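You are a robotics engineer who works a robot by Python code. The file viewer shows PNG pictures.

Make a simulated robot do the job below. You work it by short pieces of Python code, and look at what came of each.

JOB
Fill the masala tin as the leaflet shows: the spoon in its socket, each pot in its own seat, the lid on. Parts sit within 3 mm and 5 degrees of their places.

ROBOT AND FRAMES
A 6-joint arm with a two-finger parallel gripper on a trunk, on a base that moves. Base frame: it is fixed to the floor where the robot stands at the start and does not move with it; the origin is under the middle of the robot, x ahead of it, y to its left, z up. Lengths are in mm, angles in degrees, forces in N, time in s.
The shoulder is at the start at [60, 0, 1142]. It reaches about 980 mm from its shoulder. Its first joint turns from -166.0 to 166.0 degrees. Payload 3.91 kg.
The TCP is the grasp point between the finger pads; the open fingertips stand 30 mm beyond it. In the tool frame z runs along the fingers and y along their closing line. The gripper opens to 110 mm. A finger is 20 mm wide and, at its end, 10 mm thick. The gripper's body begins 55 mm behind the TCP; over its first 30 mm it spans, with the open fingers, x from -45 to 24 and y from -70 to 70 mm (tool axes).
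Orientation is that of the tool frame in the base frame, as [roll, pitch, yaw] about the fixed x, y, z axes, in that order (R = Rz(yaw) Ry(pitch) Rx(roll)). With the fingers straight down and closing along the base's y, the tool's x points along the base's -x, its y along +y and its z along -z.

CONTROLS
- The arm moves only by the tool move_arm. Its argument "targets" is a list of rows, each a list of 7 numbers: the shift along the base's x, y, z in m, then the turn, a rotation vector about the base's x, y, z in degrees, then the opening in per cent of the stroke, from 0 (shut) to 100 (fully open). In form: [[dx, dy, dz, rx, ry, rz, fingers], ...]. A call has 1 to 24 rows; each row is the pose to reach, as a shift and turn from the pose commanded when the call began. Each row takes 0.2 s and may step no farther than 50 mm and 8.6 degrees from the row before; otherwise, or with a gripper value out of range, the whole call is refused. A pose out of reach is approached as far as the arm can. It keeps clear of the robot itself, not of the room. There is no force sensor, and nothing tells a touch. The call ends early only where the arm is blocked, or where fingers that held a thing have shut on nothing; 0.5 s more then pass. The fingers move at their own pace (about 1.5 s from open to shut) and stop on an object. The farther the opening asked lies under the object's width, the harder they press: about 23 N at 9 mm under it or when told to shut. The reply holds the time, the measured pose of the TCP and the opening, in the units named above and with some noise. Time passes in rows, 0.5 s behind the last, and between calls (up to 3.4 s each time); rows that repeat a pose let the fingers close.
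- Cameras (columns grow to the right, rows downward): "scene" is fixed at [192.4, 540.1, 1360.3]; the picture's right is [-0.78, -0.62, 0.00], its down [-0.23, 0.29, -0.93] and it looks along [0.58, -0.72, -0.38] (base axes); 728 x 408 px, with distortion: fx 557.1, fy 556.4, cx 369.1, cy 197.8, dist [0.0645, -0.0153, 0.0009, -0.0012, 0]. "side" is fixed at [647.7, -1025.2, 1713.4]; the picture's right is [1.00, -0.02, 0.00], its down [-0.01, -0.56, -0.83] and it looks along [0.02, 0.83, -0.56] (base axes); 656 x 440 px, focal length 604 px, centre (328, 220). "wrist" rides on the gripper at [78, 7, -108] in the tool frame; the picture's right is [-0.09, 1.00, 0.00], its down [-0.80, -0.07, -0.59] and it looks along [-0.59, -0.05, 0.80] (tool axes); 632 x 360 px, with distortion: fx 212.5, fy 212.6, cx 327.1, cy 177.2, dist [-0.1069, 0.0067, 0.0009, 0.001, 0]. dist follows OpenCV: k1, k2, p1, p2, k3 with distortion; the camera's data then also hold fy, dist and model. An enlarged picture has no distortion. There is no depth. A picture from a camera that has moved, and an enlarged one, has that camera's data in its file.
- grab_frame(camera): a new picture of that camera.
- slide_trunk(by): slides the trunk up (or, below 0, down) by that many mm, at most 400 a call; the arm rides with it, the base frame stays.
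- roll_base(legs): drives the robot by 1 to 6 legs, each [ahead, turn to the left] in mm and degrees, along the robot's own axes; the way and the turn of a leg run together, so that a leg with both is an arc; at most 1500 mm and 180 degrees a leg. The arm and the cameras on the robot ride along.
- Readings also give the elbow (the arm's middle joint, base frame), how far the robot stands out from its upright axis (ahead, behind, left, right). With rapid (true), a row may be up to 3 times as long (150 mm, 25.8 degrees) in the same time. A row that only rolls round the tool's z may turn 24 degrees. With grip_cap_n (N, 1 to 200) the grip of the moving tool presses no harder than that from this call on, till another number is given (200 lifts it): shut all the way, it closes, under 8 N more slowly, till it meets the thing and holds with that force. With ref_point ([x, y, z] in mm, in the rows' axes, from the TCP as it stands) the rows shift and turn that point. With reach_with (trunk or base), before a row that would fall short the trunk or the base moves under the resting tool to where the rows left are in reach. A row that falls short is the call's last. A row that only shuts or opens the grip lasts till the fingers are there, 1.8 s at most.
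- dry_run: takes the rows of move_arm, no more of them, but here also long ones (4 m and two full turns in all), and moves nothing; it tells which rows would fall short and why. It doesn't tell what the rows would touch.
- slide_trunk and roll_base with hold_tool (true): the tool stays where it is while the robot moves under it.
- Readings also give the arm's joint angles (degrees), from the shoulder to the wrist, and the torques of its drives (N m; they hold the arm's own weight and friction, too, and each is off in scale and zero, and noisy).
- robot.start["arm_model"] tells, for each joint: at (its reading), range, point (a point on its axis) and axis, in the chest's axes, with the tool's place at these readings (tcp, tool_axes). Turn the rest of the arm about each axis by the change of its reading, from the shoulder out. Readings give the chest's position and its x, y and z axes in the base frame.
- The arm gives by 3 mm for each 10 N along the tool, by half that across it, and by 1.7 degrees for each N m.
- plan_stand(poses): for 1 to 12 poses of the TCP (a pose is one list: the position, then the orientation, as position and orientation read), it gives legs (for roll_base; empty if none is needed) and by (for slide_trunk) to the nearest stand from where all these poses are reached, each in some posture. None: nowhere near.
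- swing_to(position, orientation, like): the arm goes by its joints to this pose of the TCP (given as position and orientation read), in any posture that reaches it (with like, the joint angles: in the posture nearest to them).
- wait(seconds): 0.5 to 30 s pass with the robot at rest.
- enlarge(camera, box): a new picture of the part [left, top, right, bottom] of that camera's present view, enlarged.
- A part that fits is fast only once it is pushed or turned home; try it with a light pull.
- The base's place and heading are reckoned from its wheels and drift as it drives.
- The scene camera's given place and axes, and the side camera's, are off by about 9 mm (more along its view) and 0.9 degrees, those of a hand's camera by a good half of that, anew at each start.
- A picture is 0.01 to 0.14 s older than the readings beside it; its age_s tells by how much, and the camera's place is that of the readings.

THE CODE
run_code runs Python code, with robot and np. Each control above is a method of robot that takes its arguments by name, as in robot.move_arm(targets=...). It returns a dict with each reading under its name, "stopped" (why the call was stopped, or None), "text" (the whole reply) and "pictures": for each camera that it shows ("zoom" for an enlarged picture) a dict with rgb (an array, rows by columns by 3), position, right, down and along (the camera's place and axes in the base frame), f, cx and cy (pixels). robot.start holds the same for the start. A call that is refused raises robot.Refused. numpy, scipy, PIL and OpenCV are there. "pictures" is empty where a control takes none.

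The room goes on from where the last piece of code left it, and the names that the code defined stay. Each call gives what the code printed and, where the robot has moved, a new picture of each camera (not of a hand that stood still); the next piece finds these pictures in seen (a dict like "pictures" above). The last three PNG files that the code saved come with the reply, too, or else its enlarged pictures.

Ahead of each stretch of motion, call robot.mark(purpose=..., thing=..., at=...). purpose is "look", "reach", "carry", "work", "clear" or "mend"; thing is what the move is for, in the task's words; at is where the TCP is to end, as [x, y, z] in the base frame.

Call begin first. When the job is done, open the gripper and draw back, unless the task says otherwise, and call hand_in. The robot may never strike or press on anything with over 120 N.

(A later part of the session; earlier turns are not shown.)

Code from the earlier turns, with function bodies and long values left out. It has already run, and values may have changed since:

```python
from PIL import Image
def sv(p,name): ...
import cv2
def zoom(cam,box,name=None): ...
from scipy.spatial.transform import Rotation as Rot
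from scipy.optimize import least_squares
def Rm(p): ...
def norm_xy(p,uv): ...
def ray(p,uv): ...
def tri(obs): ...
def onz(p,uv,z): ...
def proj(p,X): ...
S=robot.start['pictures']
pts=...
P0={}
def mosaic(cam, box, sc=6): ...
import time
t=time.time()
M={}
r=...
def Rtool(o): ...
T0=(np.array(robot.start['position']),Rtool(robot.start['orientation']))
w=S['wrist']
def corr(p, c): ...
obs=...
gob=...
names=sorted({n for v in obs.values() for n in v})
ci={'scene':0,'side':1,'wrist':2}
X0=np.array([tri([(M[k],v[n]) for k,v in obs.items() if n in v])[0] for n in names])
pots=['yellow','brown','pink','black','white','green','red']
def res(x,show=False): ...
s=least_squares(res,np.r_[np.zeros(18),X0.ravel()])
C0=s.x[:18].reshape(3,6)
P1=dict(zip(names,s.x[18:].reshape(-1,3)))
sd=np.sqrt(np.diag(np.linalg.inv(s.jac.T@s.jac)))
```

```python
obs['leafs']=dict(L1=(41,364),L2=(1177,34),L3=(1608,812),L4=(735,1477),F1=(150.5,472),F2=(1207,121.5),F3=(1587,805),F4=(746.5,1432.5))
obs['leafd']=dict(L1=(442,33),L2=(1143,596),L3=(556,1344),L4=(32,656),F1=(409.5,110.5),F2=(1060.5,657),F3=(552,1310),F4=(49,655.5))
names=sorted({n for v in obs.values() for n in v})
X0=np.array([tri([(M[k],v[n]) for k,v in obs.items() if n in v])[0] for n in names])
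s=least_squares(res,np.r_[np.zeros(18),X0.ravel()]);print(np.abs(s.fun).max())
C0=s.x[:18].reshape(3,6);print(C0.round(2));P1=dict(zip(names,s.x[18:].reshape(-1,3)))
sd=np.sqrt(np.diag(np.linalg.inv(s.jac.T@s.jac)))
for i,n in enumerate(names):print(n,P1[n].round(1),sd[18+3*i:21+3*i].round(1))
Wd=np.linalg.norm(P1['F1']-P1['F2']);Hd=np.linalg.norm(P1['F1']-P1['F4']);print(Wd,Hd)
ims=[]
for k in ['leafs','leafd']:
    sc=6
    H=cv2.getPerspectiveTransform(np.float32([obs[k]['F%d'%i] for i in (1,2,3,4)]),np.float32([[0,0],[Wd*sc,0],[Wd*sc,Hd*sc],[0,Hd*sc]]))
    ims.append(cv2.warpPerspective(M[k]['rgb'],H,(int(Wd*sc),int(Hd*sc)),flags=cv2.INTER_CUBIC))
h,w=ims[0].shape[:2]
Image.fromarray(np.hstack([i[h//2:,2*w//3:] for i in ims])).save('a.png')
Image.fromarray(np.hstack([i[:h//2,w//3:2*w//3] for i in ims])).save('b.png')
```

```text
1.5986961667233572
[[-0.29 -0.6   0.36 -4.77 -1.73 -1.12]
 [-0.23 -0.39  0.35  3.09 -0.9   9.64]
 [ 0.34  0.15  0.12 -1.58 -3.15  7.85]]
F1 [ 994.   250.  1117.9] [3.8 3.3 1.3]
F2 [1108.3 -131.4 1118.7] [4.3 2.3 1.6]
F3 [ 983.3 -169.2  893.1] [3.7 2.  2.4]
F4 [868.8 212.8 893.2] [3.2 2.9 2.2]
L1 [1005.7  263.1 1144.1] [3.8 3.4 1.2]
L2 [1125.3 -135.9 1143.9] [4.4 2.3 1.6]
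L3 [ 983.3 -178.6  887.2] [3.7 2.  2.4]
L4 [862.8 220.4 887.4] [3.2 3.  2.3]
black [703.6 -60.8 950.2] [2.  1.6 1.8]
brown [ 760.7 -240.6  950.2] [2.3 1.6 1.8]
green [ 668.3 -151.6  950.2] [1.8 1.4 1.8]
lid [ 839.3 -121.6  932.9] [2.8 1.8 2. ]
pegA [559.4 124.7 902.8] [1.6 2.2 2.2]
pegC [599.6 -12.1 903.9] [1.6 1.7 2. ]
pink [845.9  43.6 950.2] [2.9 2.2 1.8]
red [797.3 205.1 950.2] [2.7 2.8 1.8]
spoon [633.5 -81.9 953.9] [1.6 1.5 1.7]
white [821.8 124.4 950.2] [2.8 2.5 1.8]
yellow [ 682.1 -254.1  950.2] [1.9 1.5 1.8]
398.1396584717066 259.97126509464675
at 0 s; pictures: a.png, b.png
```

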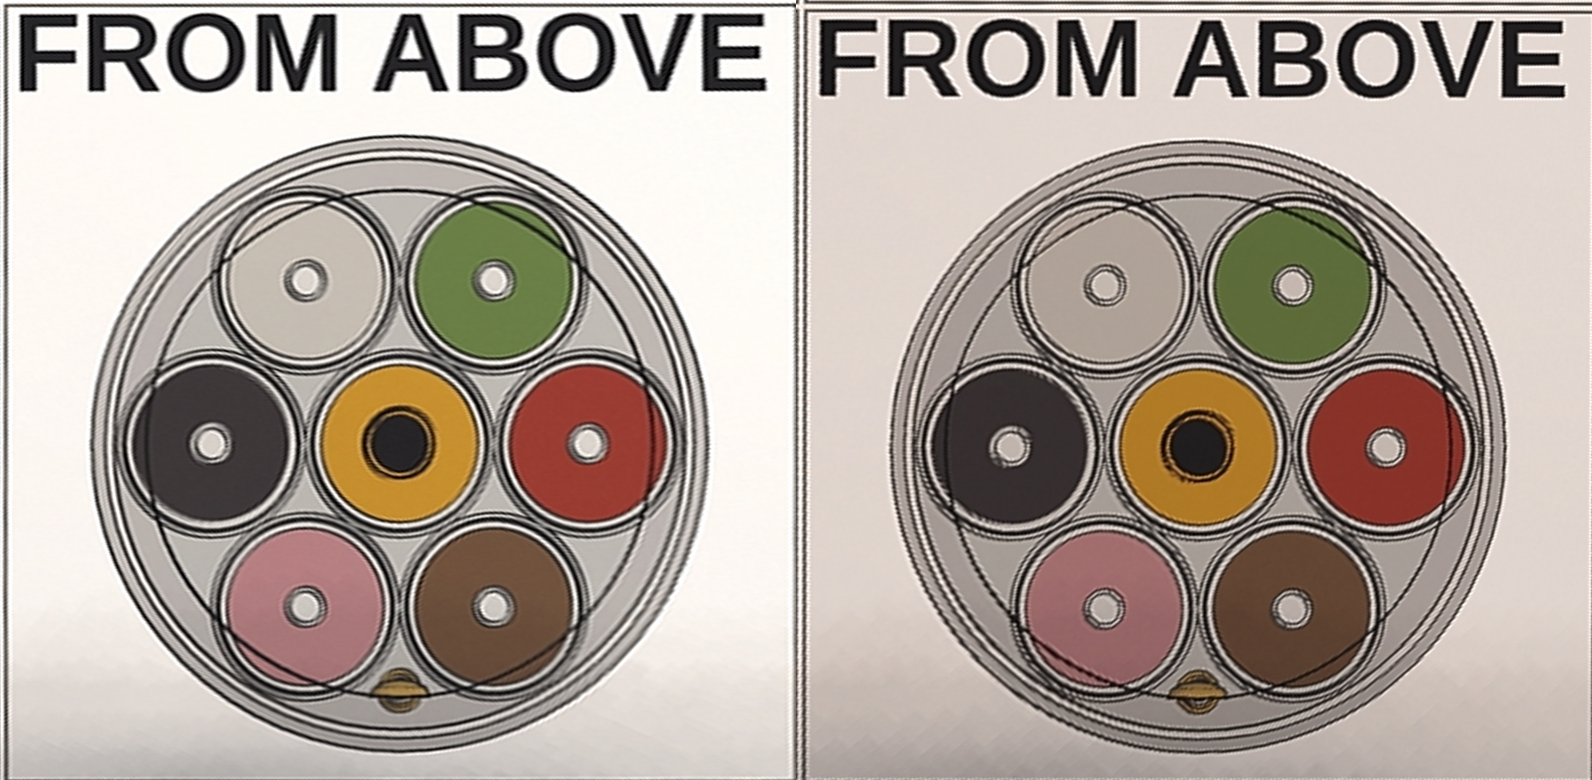

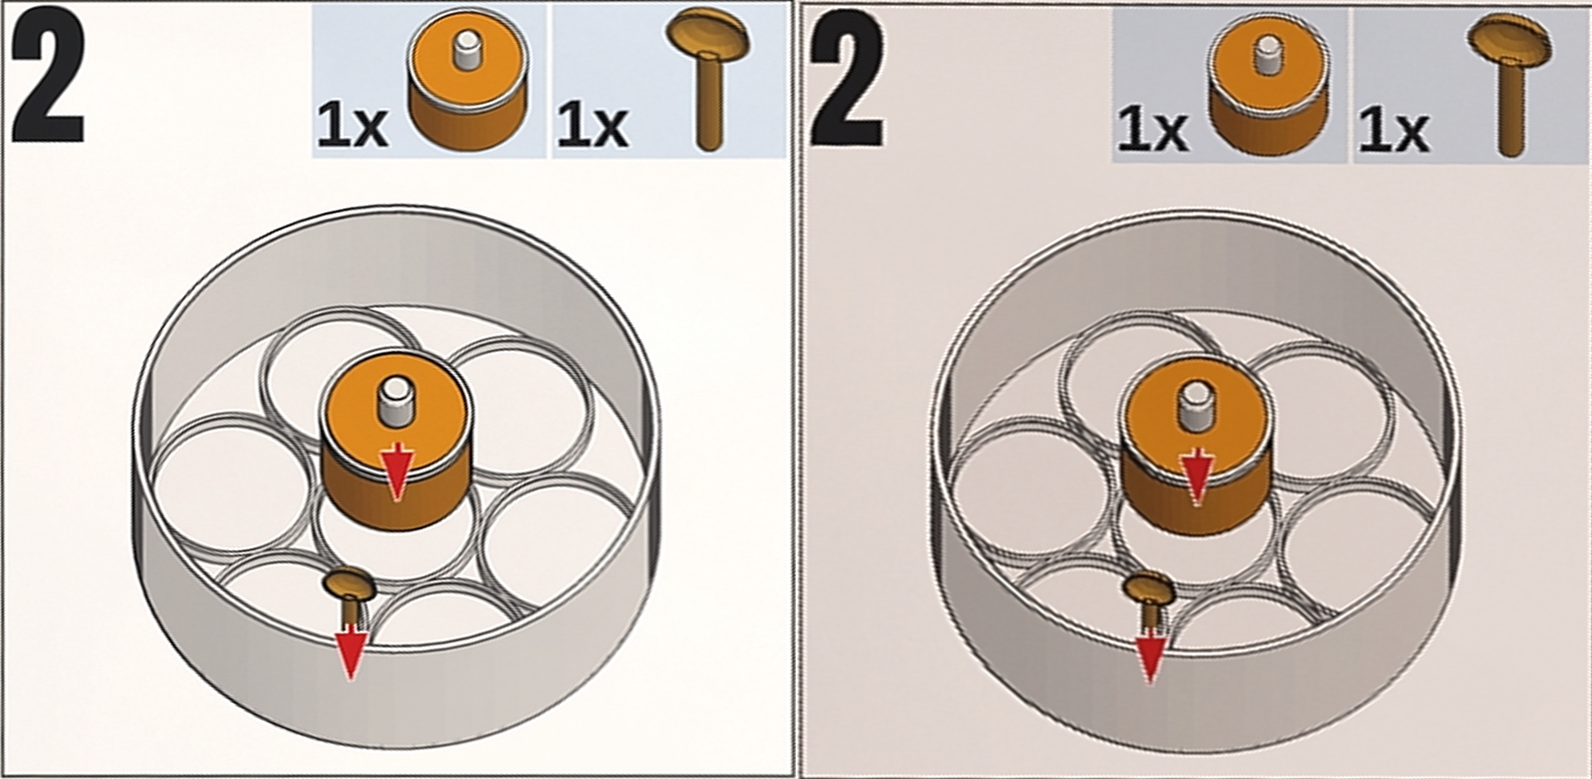

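```python
def cam(k,C=None):
    C=C0 if C is None else C
    return corr(M[k],C[ci[M[k]['cam']]])
def circ(c,r,n=180,a0=0,a1=360):
    a=np.radians(np.linspace(a0,a1,n,endpoint=False));return np.c_[c[0]+r*np.cos(a),c[1]+r*np.sin(a),np.full(n,c[2])]
def plane_pts(q,uv,z):
    n=norm_xy(q,uv);d=np.c_[n,np.ones(len(n))]@Rm(q);o=np.array(q['position']);return o+d*((z-o[2])/d[:,2])[:,None]
def circ_res(q,uv,c,r):
    uv=np.array(uv,float)
    g=lambda u:np.linalg.norm(plane_pts(q,u,c[2])[:,:2]-c[:2],axis=1)-r
    f=g(uv);gx=g(uv+[1,0])-f;gy=g(uv+[0,1])-f
    return f/np.hypot(gx,gy)
def fitc(ob,c0,r0,fixz=None):
    def f(x):
        c=x[:3].copy()
        rr=np.concatenate([circ_res(cam(k),uv,c,x[3]) for k,uv in ob])
        return np.r_[rr,(x[2]-fixz)*100] if fixz is not None else rr
    s=least_squares(f,np.r_[c0,r0],loss='soft_l1');return s.x,np.sqrt(np.mean(s.fun**2))
print('tin',fitc([('scene0',[(648,545),(1005,338),(1359,510),(1000,719)]),('side0',[(98,195),(315,77),(531,198),(310,319)])],[650,80,960],100))
print('lid',fitc([('scene0',[(729,250),(1005,120),(1272,232),(850,343)]),('side0',[(551,580),(790,428),(1055,615),(820,767)])],[840,-121,910],100))
print('lid in',fitc([('scene0',[(779,248),(1005,139),(1224,232),(960,336)]),('side0',[(596,580),(790,455),(1010,610),(820,734)])],[840,-121,910],100))
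print('yellow',fitc([('scene0',[(1489,160),(1640,164),(1563,194),(1535,132)]),('side0',[(335,786),(491,786),(413,730),(413,839)])],[682,-254,930],30))
print('yellow bot',fitc([('scene0',[(1562,288),(1520,281),(1610,280)]),('side0',[(412,917),(360,900),(465,900)])],[682,-254,890],30))
print('holder top',fitc([('scene0',[(1351,437),(1427,437),(1389,456)]),('side0',[(256,509),(314,509),(285,528),(272,491)])],[633,-82,910],10))
print('seat c',fitc([('scene0',[(904,690),(1015,622),(1124,678),(950,636),(1085,637)]),('side0',[(248,297),(315,256),(382,297),(275,264),(355,264)])],[650,80,900],30))
for k,uv in [('scene0',[(795,592),(900,531),(1004,585),(900,650)]),('scene0',[(1003,575),(1105,516),(1208,570),(1105,631)]),('side0',[(213,223),(277,185),(341,223),(277,261)]),('side0',[(340,240),(404,201),(469,240),(404,278)])]:
    print(fitc([(k,uv)],onz(cam(k),np.mean(uv,0),898),30,898))
```

```text
tin (array([648.19063104,  77.51159765, 960.49470615,  94.4905979 ]), np.float64(0.6226060018167413))
lid (array([ 839.98656477, -122.34226796,  907.08985351,   98.90038746]), np.float64(0.738551325520263))
lid in (array([ 840.1443092 , -122.31946827,  906.43761266,   81.34334683]), np.float64(0.4179431877555082))
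yellow (array([ 682.25080939, -254.32274482,  933.35555001,   27.43901805]), np.float64(1.2296533858788234))
yellow bot (array([ 682.55450658, -254.56058286,  894.62536026,   25.97991591]), np.float64(0.256533035132498))
holder top (array([635.64866688, -81.58536288, 914.0044371 ,  11.90658549]), np.float64(0.37832140108392726))
seat c (array([647.81753102,  77.54400808, 903.44004068,  30.20186645]), np.float64(0.8221569137766461))
(array([711.97177675,  58.26839384, 898.        ,  30.76817976]), np.float64(0.7328019779059752))
(array([670.71348253,  13.2879519 , 898.        ,  30.59315718]), np.float64(0.24334129089239673))
(array([630.240743  , 142.71620267, 898.        ,  30.13949548]), np.float64(0.7386079471091448))
(array([689.53329427, 128.86063495, 898.        ,  30.16888274]), np.float64(0.6776489110530508))
at 0 s; pictures: none, as the robot has not moved
```

```python
def crop(q,X,half,out=600,marks=None,curves=None):
    # crop round 3D point X, half-size in mm; returns camera dict
    u=proj(q,X)[0];d=(np.array(X)-q['position'])@q['along'];h=half*q['f']/d;s=out/(2*h)
    A=np.array([[s,0,out/2-s*u[0]],[0,s,out/2-s*u[1]]])
    p=dict(q);p['rgb']=cv2.warpAffine(q['rgb'],A,(out,out),flags=cv2.INTER_CUBIC);p['f']=q['f']*s;p['cx']=s*q['cx']+A[0,2];p['cy']=s*q['cy']+A[1,2];p['A']=A
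    return p
def draw(p,curves,col=(0,255,255),dots=True):
    im=p['rgb'].copy()
    for c in curves:
        for u in proj(p,c):
            if np.all(np.abs(u)<1e4): cv2.circle(im,(int(round(u[0]*16)),int(round(u[1]*16))),12,col,-1,cv2.LINE_AA,4)
    return im
M['sc_sp']=mosaic('scene',[335,245,456,313],6);M['sd_sp']=mosaic('side',[260,250,369,323],6);M['wr_sp']=mosaic('wrist',[320,150,425,210],6)
cr=[crop(cam(k),[635,-82,928],40) for k in ['sc_sp','sd_sp','wr_sp']]
Image.fromarray(np.hstack([c['rgb'] for c in cr])).save('a.png')
print(tri([(corr(S['side'],C0[1]),(203,159)),(corr(S['wrist'],C0[2]),(607,44))]))
print(tri([(corr(S['side'],C0[1]),(212,142)),(corr(S['wrist'],C0[2]),(628,58))]))
```

```text
(array([306.87845344, 643.58845789, 813.08160999]), [2.3766725702077958, 2.376672570207722])
(array([333.33440588, 690.39798515, 851.16037067]), [0.947323294732294, 0.9473232947324197])
at 0 s; pictures: a.png
```

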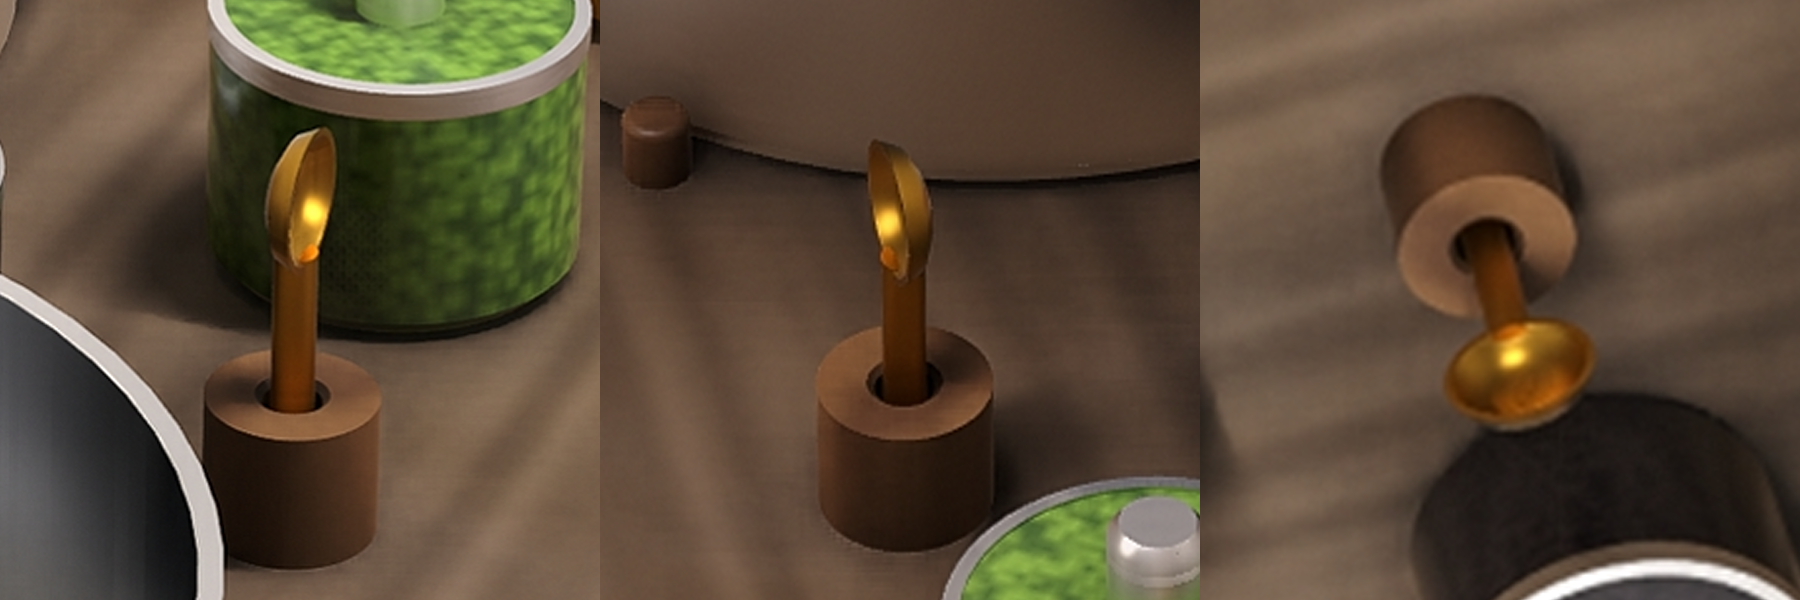

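```python
rimpts=[[(322,128),(333,140),(336,170),(331,210),(320,245),(299,268),(289,250),(289,220),(296,175),(307,142)],
[(275,140),(268,160),(270,200),(278,240),(290,270),(302,282),(308,260),(305,220),(297,180),(286,152)],
[(245,385),(255,350),(285,328),(340,319),(380,330),(395,360),(378,398),(340,421),(300,426),(262,412)]]
def bowl(x,n=200):
    t=np.linspace(0,2*np.pi,n);a=np.radians(x[3]);u=np.array([-np.sin(a),np.cos(a),0])
    return x[:3]+np.outer(x[4]*np.cos(t),u)+np.outer(x[5]*np.sin(t),[0,0,1])
def f(x):
    r=[]
    for c,p in zip(cr,rimpts):
        u=proj(c,bowl(x,3000));r+=[np.linalg.norm(u-q,axis=1).min() for q in p]
    return r
s=least_squares(f,[633,-82,944,17,9,10],diff_step=1e-4);print(s.x,np.round(s.fun,1))
Image.fromarray(np.hstack([draw(c,[bowl(s.x,40)]) for c in cr])).save('a.png')
def ori(psi): return [180,0,((180+psi+180)%360)-180]
print(robot.plan_stand(poses=[[846,44,965]+ori(-150),[840,-122,945]+ori(-150),[571,54,965]+ori(-163),[797,205,1050]+ori(-140),[846,44,1050]+ori(-150)])['text'])
print(tri([(corr(S['side'],C0[1]),(257,228)),(corr(S['wrist'],C0[2]),(478,100))]))
```

```text
[633.59604344 -82.37620417 944.73263771  16.08463886   9.69181147
  10.51529128] [9.5 4.5 1.3 0.1 0.2 0.4 0.8 0.3 1.2 2.4 5.5 0.4 2.  2.1 0.8 1.8 0.4 0.7
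 1.7 4.6 0.2 1.5 0.2 3.7 0.6 1.7 4.7 4.9 3.4 0.2]
legs: [[0.0, -18.4], [237.2, 0.0], [0.0, 18.4]]
by: 0.0
(array([499.94897935, 203.39073114, 847.91054445]), [14.442678667652306, 14.442678667652217])
at 0 s; pictures: scene, wrist, side, a.png
```

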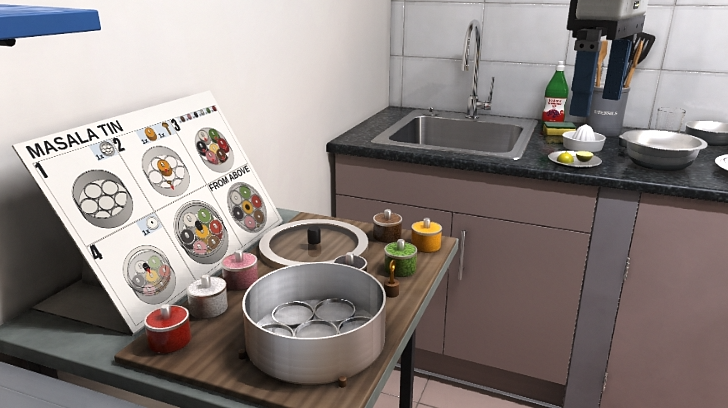

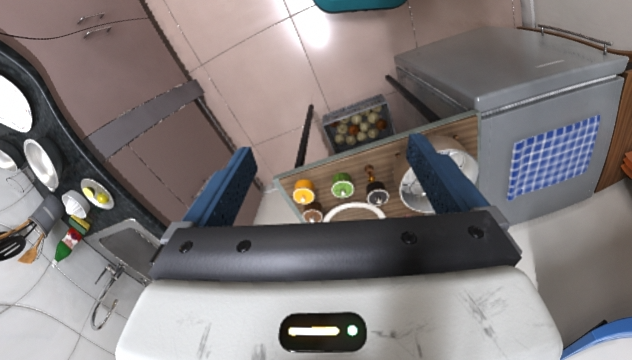

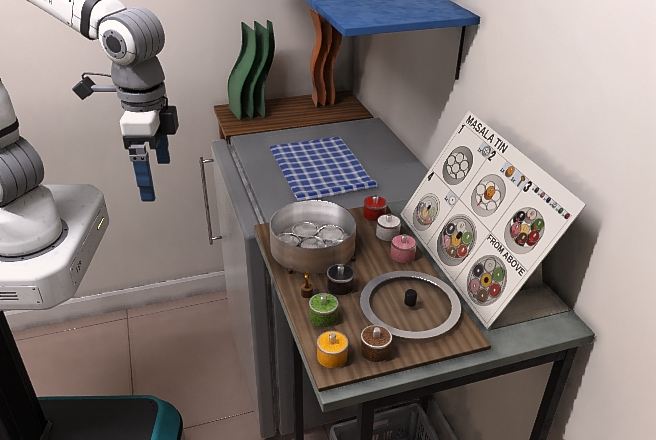

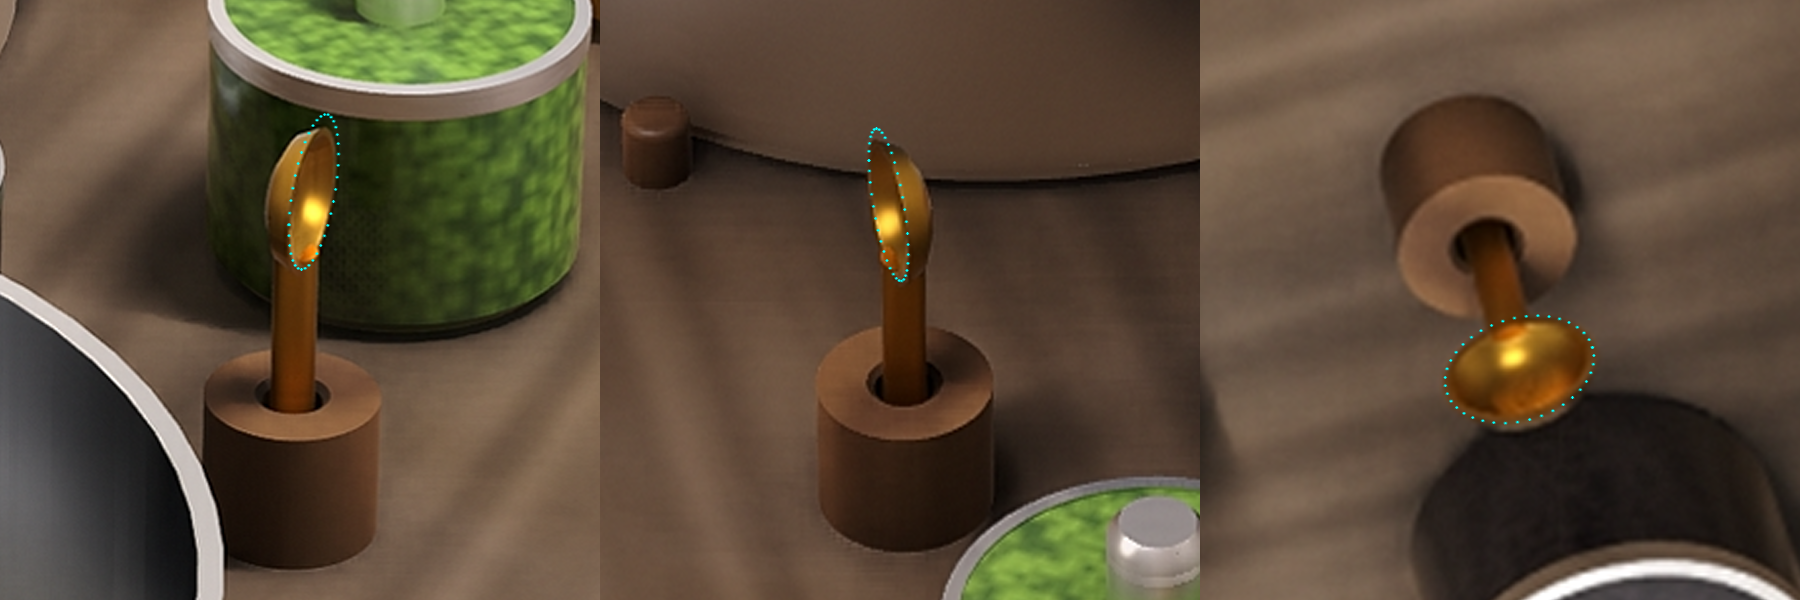

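```python
robot.mark(purpose='reach',thing='spoon',at=[640,-80,968])
r=robot.roll_base(legs=[[140,17]]);print(r['text']);last=r
```

```text
time_s: 1.6
position: [567.4, -31.5, 1243.4]
orientation: [180.0, 0.0, -162.8]
width: 110.0
joint angles: [26.3, -3.3, 0.0, 113.9, 0.0, 69.4, -26.3]
joint torques: [-0.31, -6.57, -0.49, -10.45, 0.09, -0.04, -0.07]
elbow: [215.8, 24.4, 1542.8]
trunk travel left (down, up): [-567.0, 43.0]
robot x, y, heading: [142.9, 11.1, 17.3]
stands out: [446.0, 260.0, 263.0, 263.0]
chest position: [140.6, 10.8, 1141.5]
chest axes: [[0.955, 0.2965, 0.0011], [-0.2965, 0.955, 0.0], [-0.001, -0.0003, 1.0]]
at 2 s; pictures: scene, wrist, side
```

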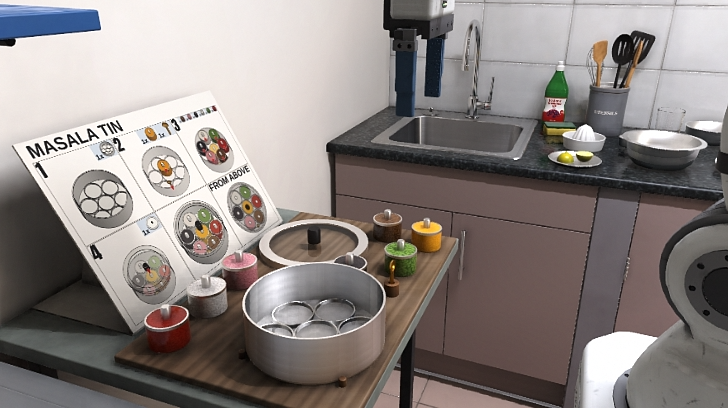

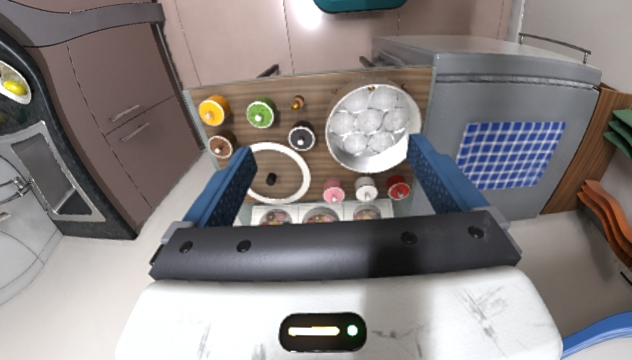

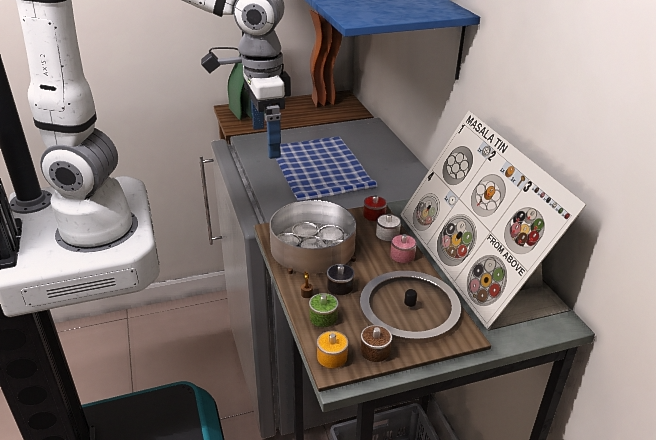

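```python
TP={0:T0}
def pose(r): return (np.array(r['position'],float),Rtool(r['orientation']))
TP[1]=pose(last)
w=seen['wrist'];print(w['position'],last['pictures'].keys());print(TP[1][1].T@(w['position']-TP[1][0]),Rm(w)@TP[1][1])
M['wrist1']=mosaic('wrist',[180,60,440,210],6)
M['sceneg1']=mosaic('scene',[365,10,487,125],6)
M['sideg1']=mosaic('side',[215,70,325,170],6)
print(M['wrist1']['position'])
for k in ['wrist1','sceneg1','sideg1']: sv(M[k],k+'.png');print(k,M[k]['rgb'].shape)
```

```text
[ 490.5  -46.2 1353.4] dict_keys([])
[  77.80781438    8.69735713 -110.        ] [[-0.08729983  0.99623814  0.0017    ]
 [-0.80056193 -0.06912394 -0.5951    ]
 [-0.59275809 -0.05326546  0.8036    ]]
[ 490.5  -46.2 1353.4]
wrist1 (990, 1708, 3)
sceneg1 (685, 729, 3)
sideg1 (599, 660, 3)
at 2 s; pictures: wrist1.png, sceneg1.png, sideg1.png
```

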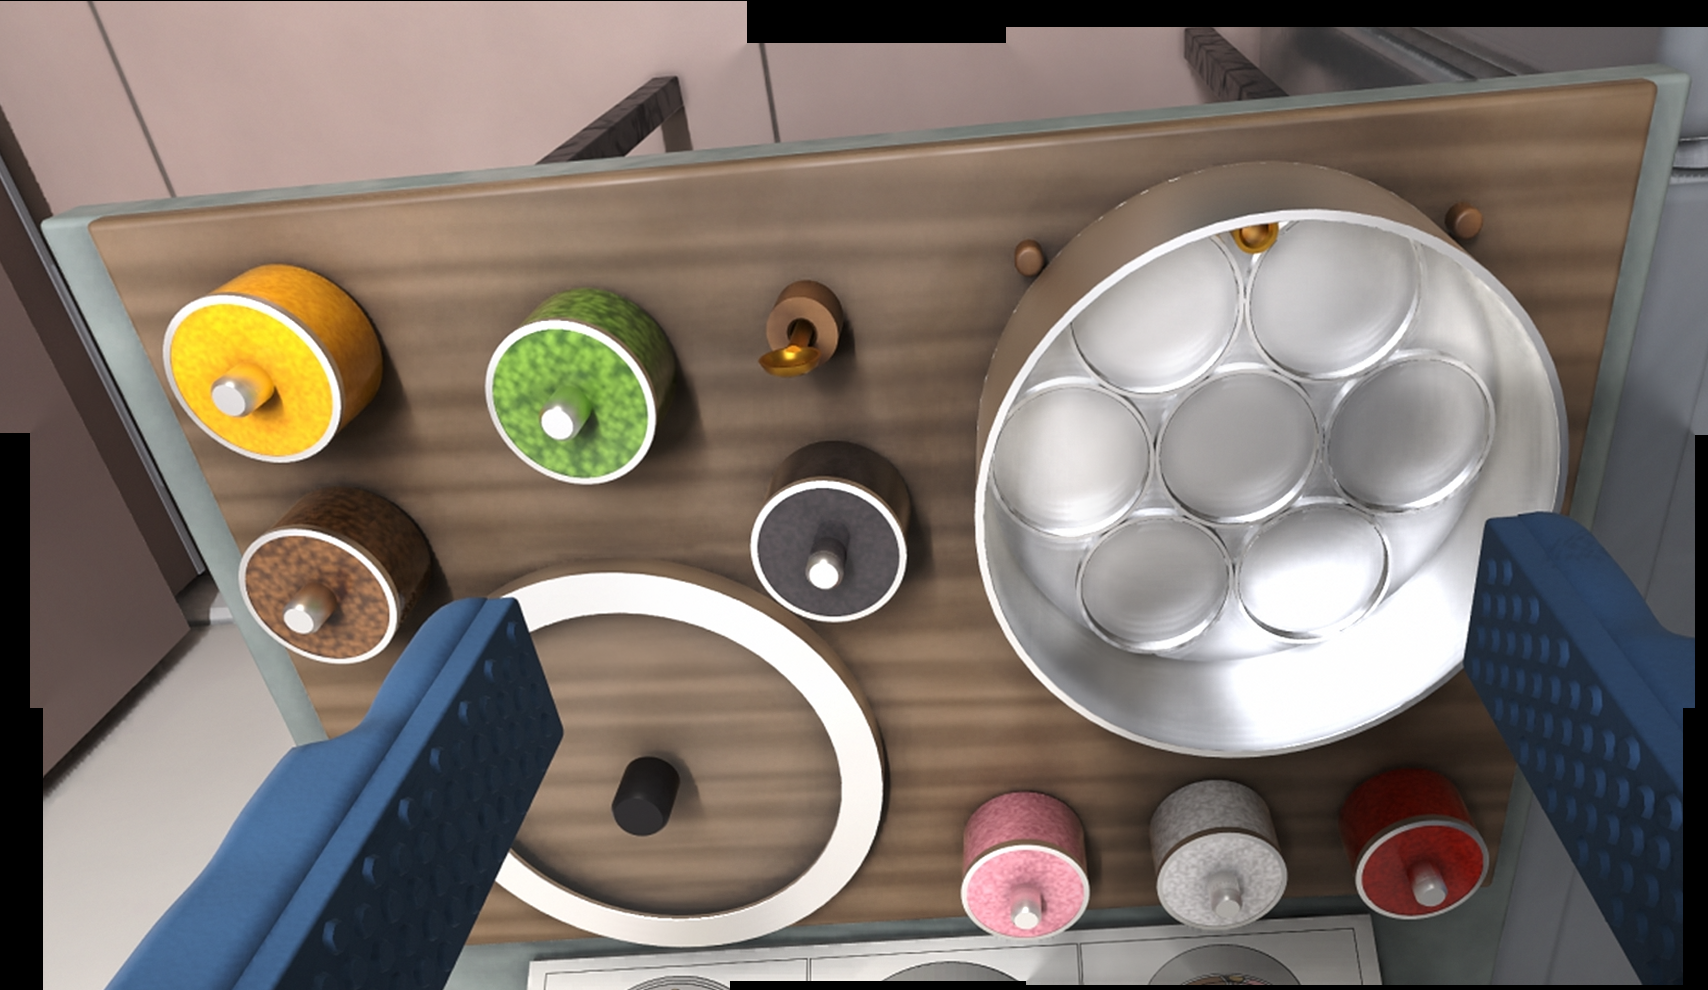

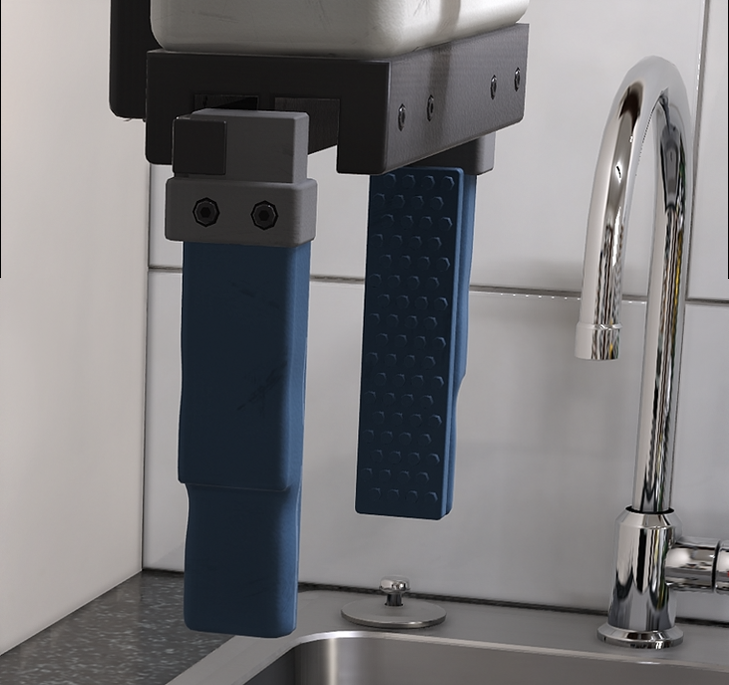

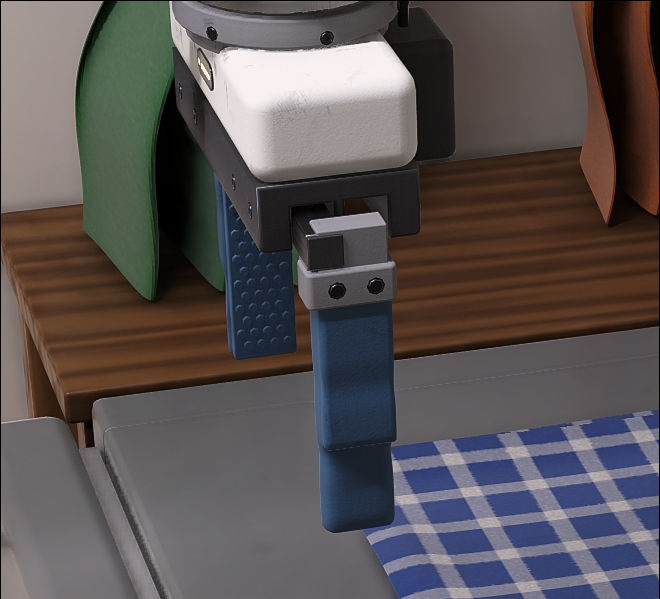

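```python
src=r'''
from scipy.ndimage import map_coordinates, gaussian_filter
def orth(R):
    u,_,v=np.linalg.svd(R);return u@v
RMOUNT=orth(np.array([[-.0874,.9962,0.0],[-.8009,-.0703,-.5946],[-.5923,-.0520,.8040]]));PMOUNT=np.array([77.8,7.2,-108.4])
def toolfromcam(w):
    R=orth(Rm(w)).T@RMOUNT;return np.array(w['position'])-R@PMOUNT,R
class Model:
    def __init__(s): s.v={};s.prior={}
    def add(s,n,val,sig=None,mu=None):
        s.v[n]=np.atleast_1d(np.array(val,float))
        if sig is not None: s.prior[n]=(s.v[n].copy() if mu is None else np.array(mu,float),np.array(sig,float)*np.ones_like(s.v[n]))
def rv(a): return Rot.from_rotvec(np.radians(a)).as_matrix()
def toolpose(v,i):
    p,R=TC[i];c=v.get('pose%d'%i,np.zeros(6));return p+c[3:],rv(c[:3])@R
def view(k,v=None):
    v=G.v if v is None else v;m=M[k]
    if m['cam']!='wrist':
        q=dict(m);q['right'],q['down'],q['along']=orth(Rm(m));return corr(q,v[m['cam']])
    p,R=toolpose(v,m['pose']);q=dict(m);q['position']=p+R@PMOUNT;q['right'],q['down'],q['along']=RMOUNT@R.T
    return corr(q,v['wrist'])
def seat(v,i):
    c=v['tin']
    if i<0: return c[:2].copy()
    a=np.radians(v['ang'][0]+210+60*i);return c[:2]+v['pitch'][0]*np.array([np.cos(a),np.sin(a)])
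def sockxy(v):
    a=np.radians(v['ang'][0]+180);return v['tin'][:2]+v['sock'][0]*np.array([np.cos(a),np.sin(a)])
def circle(v,n):
    t=n.split(':');zb=v['zb'][0]
    if t[0]=='pot': d=v['potd'];return np.r_[v[t[1]],zb+d[0]],d[1] if t[2]=='o' else d[2]
    if t[0]=='knob': d=v['potd'];return np.r_[v[t[1]],zb+d[3]],d[4]
    if t[0]=='tin': d=v['tind'];return np.r_[v['tin'],zb+d[0]],d[1] if t[1]=='o' else d[2]
    if t[0]=='seat': d=v['seatd'];return np.r_[seat(v,int(t[1])),zb+d[0]],d[1]
    if t[0]=='lid': d=v['lidd'];return np.r_[v['lid'],zb+d[0]],d[1] if t[1]=='o' else d[2]
    if t[0]=='hold': d=v['hold'];return np.r_[d[:2],zb+d[2]],d[3]
    if t[0]=='sock': d=v['sock'];return np.r_[sockxy(v),zb+d[1]],d[2]
def point(v,n):
    if isinstance(n,tuple):
        p,R=toolpose(v,n[0]);t=np.array(n[1],float)*[v['fw'][0]/10,1,1];return p+R@t
    if n in pots: return np.r_[v[n],v['zb'][0]+v['potd'][3]]
    if n=='lid': return np.r_[v[n],v['zb'][0]+v['lidd'][3]]
    return v[n]
def resid(v,show=False):
    r=[];V={}
    def gv(k):
        if k not in V: V[k]=view(k,v)
        return V[k]
    for k,n,uv,sg in PO:
        e=proj(gv(k),point(v,n))[0]-uv;r.append(e/sg)
        if show and np.abs(e).max()>1.5*sg:print(k,n,e.round(1))
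    for (k,n),uv in EO.items():
        c,rad=circle(v,n);e=circ_res(gv(k),uv,c,rad);r.append(e/1.5)
        if show and np.median(np.abs(e))>0.7:print(k,n,len(e),np.median(e).round(2),np.median(np.abs(e)).round(2))
    return np.concatenate(r)
def solve(free=None,show=True):
    ks=list(G.v) if free is None else free;sz=np.cumsum([0]+[len(G.v[k]) for k in ks])
    def un(x):
        v=dict(G.v);v.update({k:x[sz[i]:sz[i+1]] for i,k in enumerate(ks)});return v
    def f(x):
        v=un(x);r=resid(v);r=r/(1+(r/1.5)**2)**.25
        return np.concatenate([r]+[(v[k]-G.prior[k][0])/G.prior[k][1] for k in ks if k in G.prior])
    x=np.concatenate([G.v[k] for k in ks])
    def jac(x):
        f0=f(x);return np.stack([(f(x+1e-4*e)-f0)/1e-4 for e in np.eye(len(x))],1)
    s=least_squares(f,x,jac,max_nfev=12,x_scale='jac',ftol=1e-5);G.v=un(s.x)
    sd=np.sqrt(np.diag(np.linalg.pinv(s.jac.T@s.jac)));G.sd={k:sd[sz[i]:sz[i+1]] for i,k in enumerate(ks)}
    if show: resid(G.v,True)
def edges(q,c,rad,arcs=((0,360),),w=4,step=8,th=6,pol=0):
    if 'blur' not in q: q['blur']=gaussian_filter(q['rgb'].astype(np.float32),(0.8,0.8,0))
    im=q['blur'];out=[]
    for a0,a1 in arcs:
        n=max(2,int((a1-a0)/step));u=proj(q,circ(c,rad,n,a0,a1));t=proj(q,circ(c,rad,n,a0+.1,a1+.1))-u;t/=np.linalg.norm(t,axis=1)[:,None]
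        nn=np.c_[t[:,1],-t[:,0]];o=proj(q,circ(c,rad+.1,n,a0,a1))-u;nn*=np.sign((nn*o).sum(1))[:,None]
        s=np.arange(-w-.5,w+.51,.25)
        for ui,ni,ti in zip(u,nn,t):
            P=ui+s[:,None,None]*ni+np.arange(-1,2)[None,:,None]*ti
            if P.min()<2 or P[...,0].max()>im.shape[1]-3 or P[...,1].max()>im.shape[0]-3: continue
            pr=np.stack([map_coordinates(im[...,ch],[P[...,1],P[...,0]],order=1).mean(1) for ch in range(3)],1)
            if pr.sum(1).min()<1: continue
            d=pr[4:]-pr[:-4];g=np.linalg.norm(d,axis=1)/1.7
            if pol: g=g*(d.sum(1)*pol>0)
            j=g.argmax()
            if g[j]<th or j<2 or j>len(g)-3: continue
            ww=np.maximum(g[max(0,j-5):j+6]-.6*g[j],0);out.append(ui+ni*(ww@s[2:-2][max(0,j-5):j+6]/ww.sum()))
    return np.array(out)
def getedges(k,n,arcs=((0,360),),**kw):
    if 'blur' not in M[k]: M[k]['blur']=gaussian_filter(M[k]['rgb'].astype(np.float32),(0.8,0.8,0))
    q=view(k);c,rad=circle(G.v,n)
    if isinstance(arcs,str):
        d=q['position']-c;a=np.degrees(np.arctan2(d[1],d[0]))+(180 if arcs=='far' else 0);arcs=((a-95,a+95),)
    e=edges(q,c,rad,arcs,**kw)
    if len(e)>4: EO[(k,n)]=e
    else: EO.pop((k,n),None)
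def showE(k,name):
    q=view(k);im=q['rgb'].copy()
    for (kk,n),uv in EO.items():
        if kk==k:
            c,rad=circle(G.v,n);e=circ_res(q,uv,c,rad)
            for u,ee in zip(uv,e): cv2.circle(im,(int(u[0]*16),int(u[1]*16)),24,(0,255,255) if abs(ee)<1.2 else (255,0,255),-1,cv2.LINE_AA,4)
    Image.fromarray(im).save(name)
def rep(ks=None):
    for k in (ks or G.sd): print(k,G.v[k].round(2),G.sd.get(k,np.zeros(1)).round(2))
'''
exec(src)
np.set_printoptions(suppress=True,linewidth=160)
TC={0:toolfromcam(M['wrist0']),1:toolfromcam(M['wrist1'])}
M['wrist0']['pose']=0;M['wristg0']['pose']=0;M['wrist1']['pose']=1
G=Model()
G.add('scene',C0[0],[.7,.7,.7,7,7,10],np.zeros(6));G.add('side',C0[1],[.7,.7,.7,7,7,10],np.zeros(6));G.add('wrist',C0[2],[.4,.4,.4,3,3,6],np.zeros(6))
G.add('pose0',np.zeros(6),[.06,.06,.6,5,5,.4]);G.add('pose1',np.zeros(6),[.06,.06,.06,.4,.4,.4])
G.add('zb',893.2,50)
for n in pots:G.add(n,P1[n][:2])
G.add('potd',[40,27.4,25.3,57,4.5],[1e-3,2,2,3,2]);G.add('tin',[648.2,77.5]);G.add('tind',[67.3,94.5,92],3);G.add('ang',17,3);G.add('pitch',60.7,3);G.add('seatd',[10,30.2],3);G.add('sock',[80,25,7],[2,10,2])
G.add('lid',[840,-122.3]);G.add('lidd',[13.6,98.9,81.3,39.7],3);G.add('hold',[635.6,-81.6,20.8,11.9],10)
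for n in names:
    if n not in G.v:G.add(n,P1[n])
obs['wrist1']=dict(yellow=(229,398),green=(559,423),black=(823,574),brown=(300,619),lid=(638,812),pink=(1026,917),white=(1228,907),red=(1433,895),pegC=(1028,262),pegA=(1466,222))
PO=[(k,n,uv,1.0) for k,v in obs.items() for n,uv in v.items()]+[(k,(0,t),uv,1.5) for k,t,uv in gob]
PO+=[('sceneg1',(1,(-10,-55,30)),(355,513),1.5),('sceneg1',(1,(10,-55,30)),(442,520),1.5),('sideg1',(1,(10,55,30)),(235,359),1.5),('sideg1',(1,(-10,55,30)),(296,352),1.5),
('wrist1',(1,(10,-55,30)),(517,597),2),('wrist1',(1,(-10,-55,30)),(564,734),2),('wrist1',(1,(10,55,30)),(1486,519),2),('wrist1',(1,(-10,55,30)),(1464,667),2)]
EO={}
t=time.time();solve();print(time.time()-t);rep()
```

```text
Traceback (most recent call last):
  File "code14", line 123, in <module>
    t=time.time();solve();print(time.time()-t);rep()
                  ~~~~~^^
KeyError: 'fw'
at 2 s; pictures: none, as the robot has not moved
```

```python
G.add('fw',9.9,.3)
t=time.time();solve();print(time.time()-t)
def first_edges(w):
    for k in ['scene0','side0','wrist0','wrist1']:
        for n in pots:
            if k=='wrist0' and n in('red','white','pink'):continue
            getedges(k,'pot:%s:i'%n,w=w,pol=1,step=12); getedges(k,'pot:%s:o'%n,'far',w=w,pol=-1,step=12)
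        getedges(k,'tin:o','far',w=w,step=5,pol=-1 if k!='side0' else 0)
        if k!='side0':getedges(k,'tin:o:n','near',w=w,step=5,pol=-1)
        getedges(k,'tin:i','near',w=w,step=5,pol=1 if k!='side0' else 0)
        if k!='wrist0':
            getedges(k,'lid:o',w=w,step=6,pol=-1);getedges(k,'lid:i','near',w=w,step=6,pol=1)
        getedges(k,'hold',w=w,step=20,pol=-1)
first_edges(4);solve(show=False);first_edges(2.5);solve();rep();print(time.time()-t)
for k in ['scene0','side0','wrist1']:showE(k,k+'.png')
```

```text
<string>:66: RuntimeWarning: invalid value encountered in sqrt
leafs F2 [-0.7 -2.9]
leafd F2 [-0.5  2.3]
wrist1 lid [0.3 2.3]
wrist1 pegC [ 0.3 -1.8]
1.8424408435821533
scene0 red [-1.5  0.8]
side0 black [0.3 2. ]
side0 brown [0.2 1.7]
side0 lid [1.6 0.6]
wrist0 black [-0.5  1.8]
wrist0 brown [0.7 1.7]
leafs F2 [-0.6 -4.4]
wrist1 yellow [-0.6  1.7]
wrist1 green [-1.9  0.7]
wrist1 brown [-1.4  1.6]
wrist1 lid [-0.2  5.3]
wrist1 pink [-0.5  2.7]
wrist1 red [-0.5  1.6]
side0 pot:pink:i 10 0.86 0.86
scene [-0.24 -0.4   0.33 -3.89 -4.66  2.86] [0.04 0.11 0.05 1.51 0.65 2.05]
side [-0.12 -0.45  0.46  3.84 -5.68 15.45] [0.04 0.1  0.07 2.13 0.87 3.37]
wrist [ 0.28  0.26  0.02 -1.57 -2.62  7.63] [0.06 0.08 0.08 0.26 0.21 0.27]
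pose0 [ 0.   -0.01  0.17  3.22  2.08  0.38] [0.05 0.05 0.09 0.69 0.84 0.31]
pose1 [-0.01  0.    0.   -0.05 -0.05 -0.4 ] [0.05 0.05 0.06 0.4  0.4  0.31]
zb [896.82] [1.]
yellow [ 684.27 -251.68] [0.81 0.8 ]
brown [ 762.62 -238.4 ] [0.98 0.83]
pink [847.25  44.6 ] [1.14 0.76]
black [705.68 -59.9 ] [0.74 0.54]
white [822.94 124.76] [1.1  0.85]
green [ 670.31 -150.1 ] [0.7 0.6]
red [798.83 205.03] [1.08 0.98]
potd [40.   27.27 25.06 55.91  4.5 ] [0.   0.09 0.08 0.13 2.  ]
tin [6.83561561e+11 5.43510435e+10] [0. 0.]
tind [67.3 94.5 92. ] [3. 3. 3.]
ang [17.] [3.]
pitch [60.7] [3.]
seatd [10.  30.2] [3. 3.]
sock [80. 25.  7.] [ 2. 10.  2.]
lid [ 841.2  -119.93] [1.13 0.74]
lidd [12.73 98.42 80.92 38.7 ] [0.14 0.3  0.26 0.33]
hold [637.79 -80.3   19.73  11.88] [0.63 0.52 0.19 0.11]
F1 [ 994.06  249.79 1120.2 ] [1.63 1.31 0.58]
F2 [1108.   -129.24 1121.59] [1.91 1.21 0.79]
F3 [ 984.25 -166.71  896.12] [1.61 1.03 1.2 ]
F4 [869.93 212.62 896.07] [1.33 1.11 1.18]
L1 [1005.6   262.8  1146.37] [1.67 1.36 0.54]
L2 [1124.99 -133.33 1146.1 ] [1.96 1.2  0.62]
L3 [ 984.22 -176.05  890.27] [1.61 1.04 1.22]
L4 [864.03 220.13 890.33] [1.34 1.12 1.21]
pegA [560.99 124.61 906.21] [0.64 0.7  1.14]
pegC [602.18 -11.   906.24] [0.62 0.58 1.23]
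spoon [635.67 -80.75 956.66] [0.65 0.65 0.97]
fw [9.68] [0.09]
14.194489002227783
at 2 s; pictures: scene0.png, side0.png, wrist1.png
```

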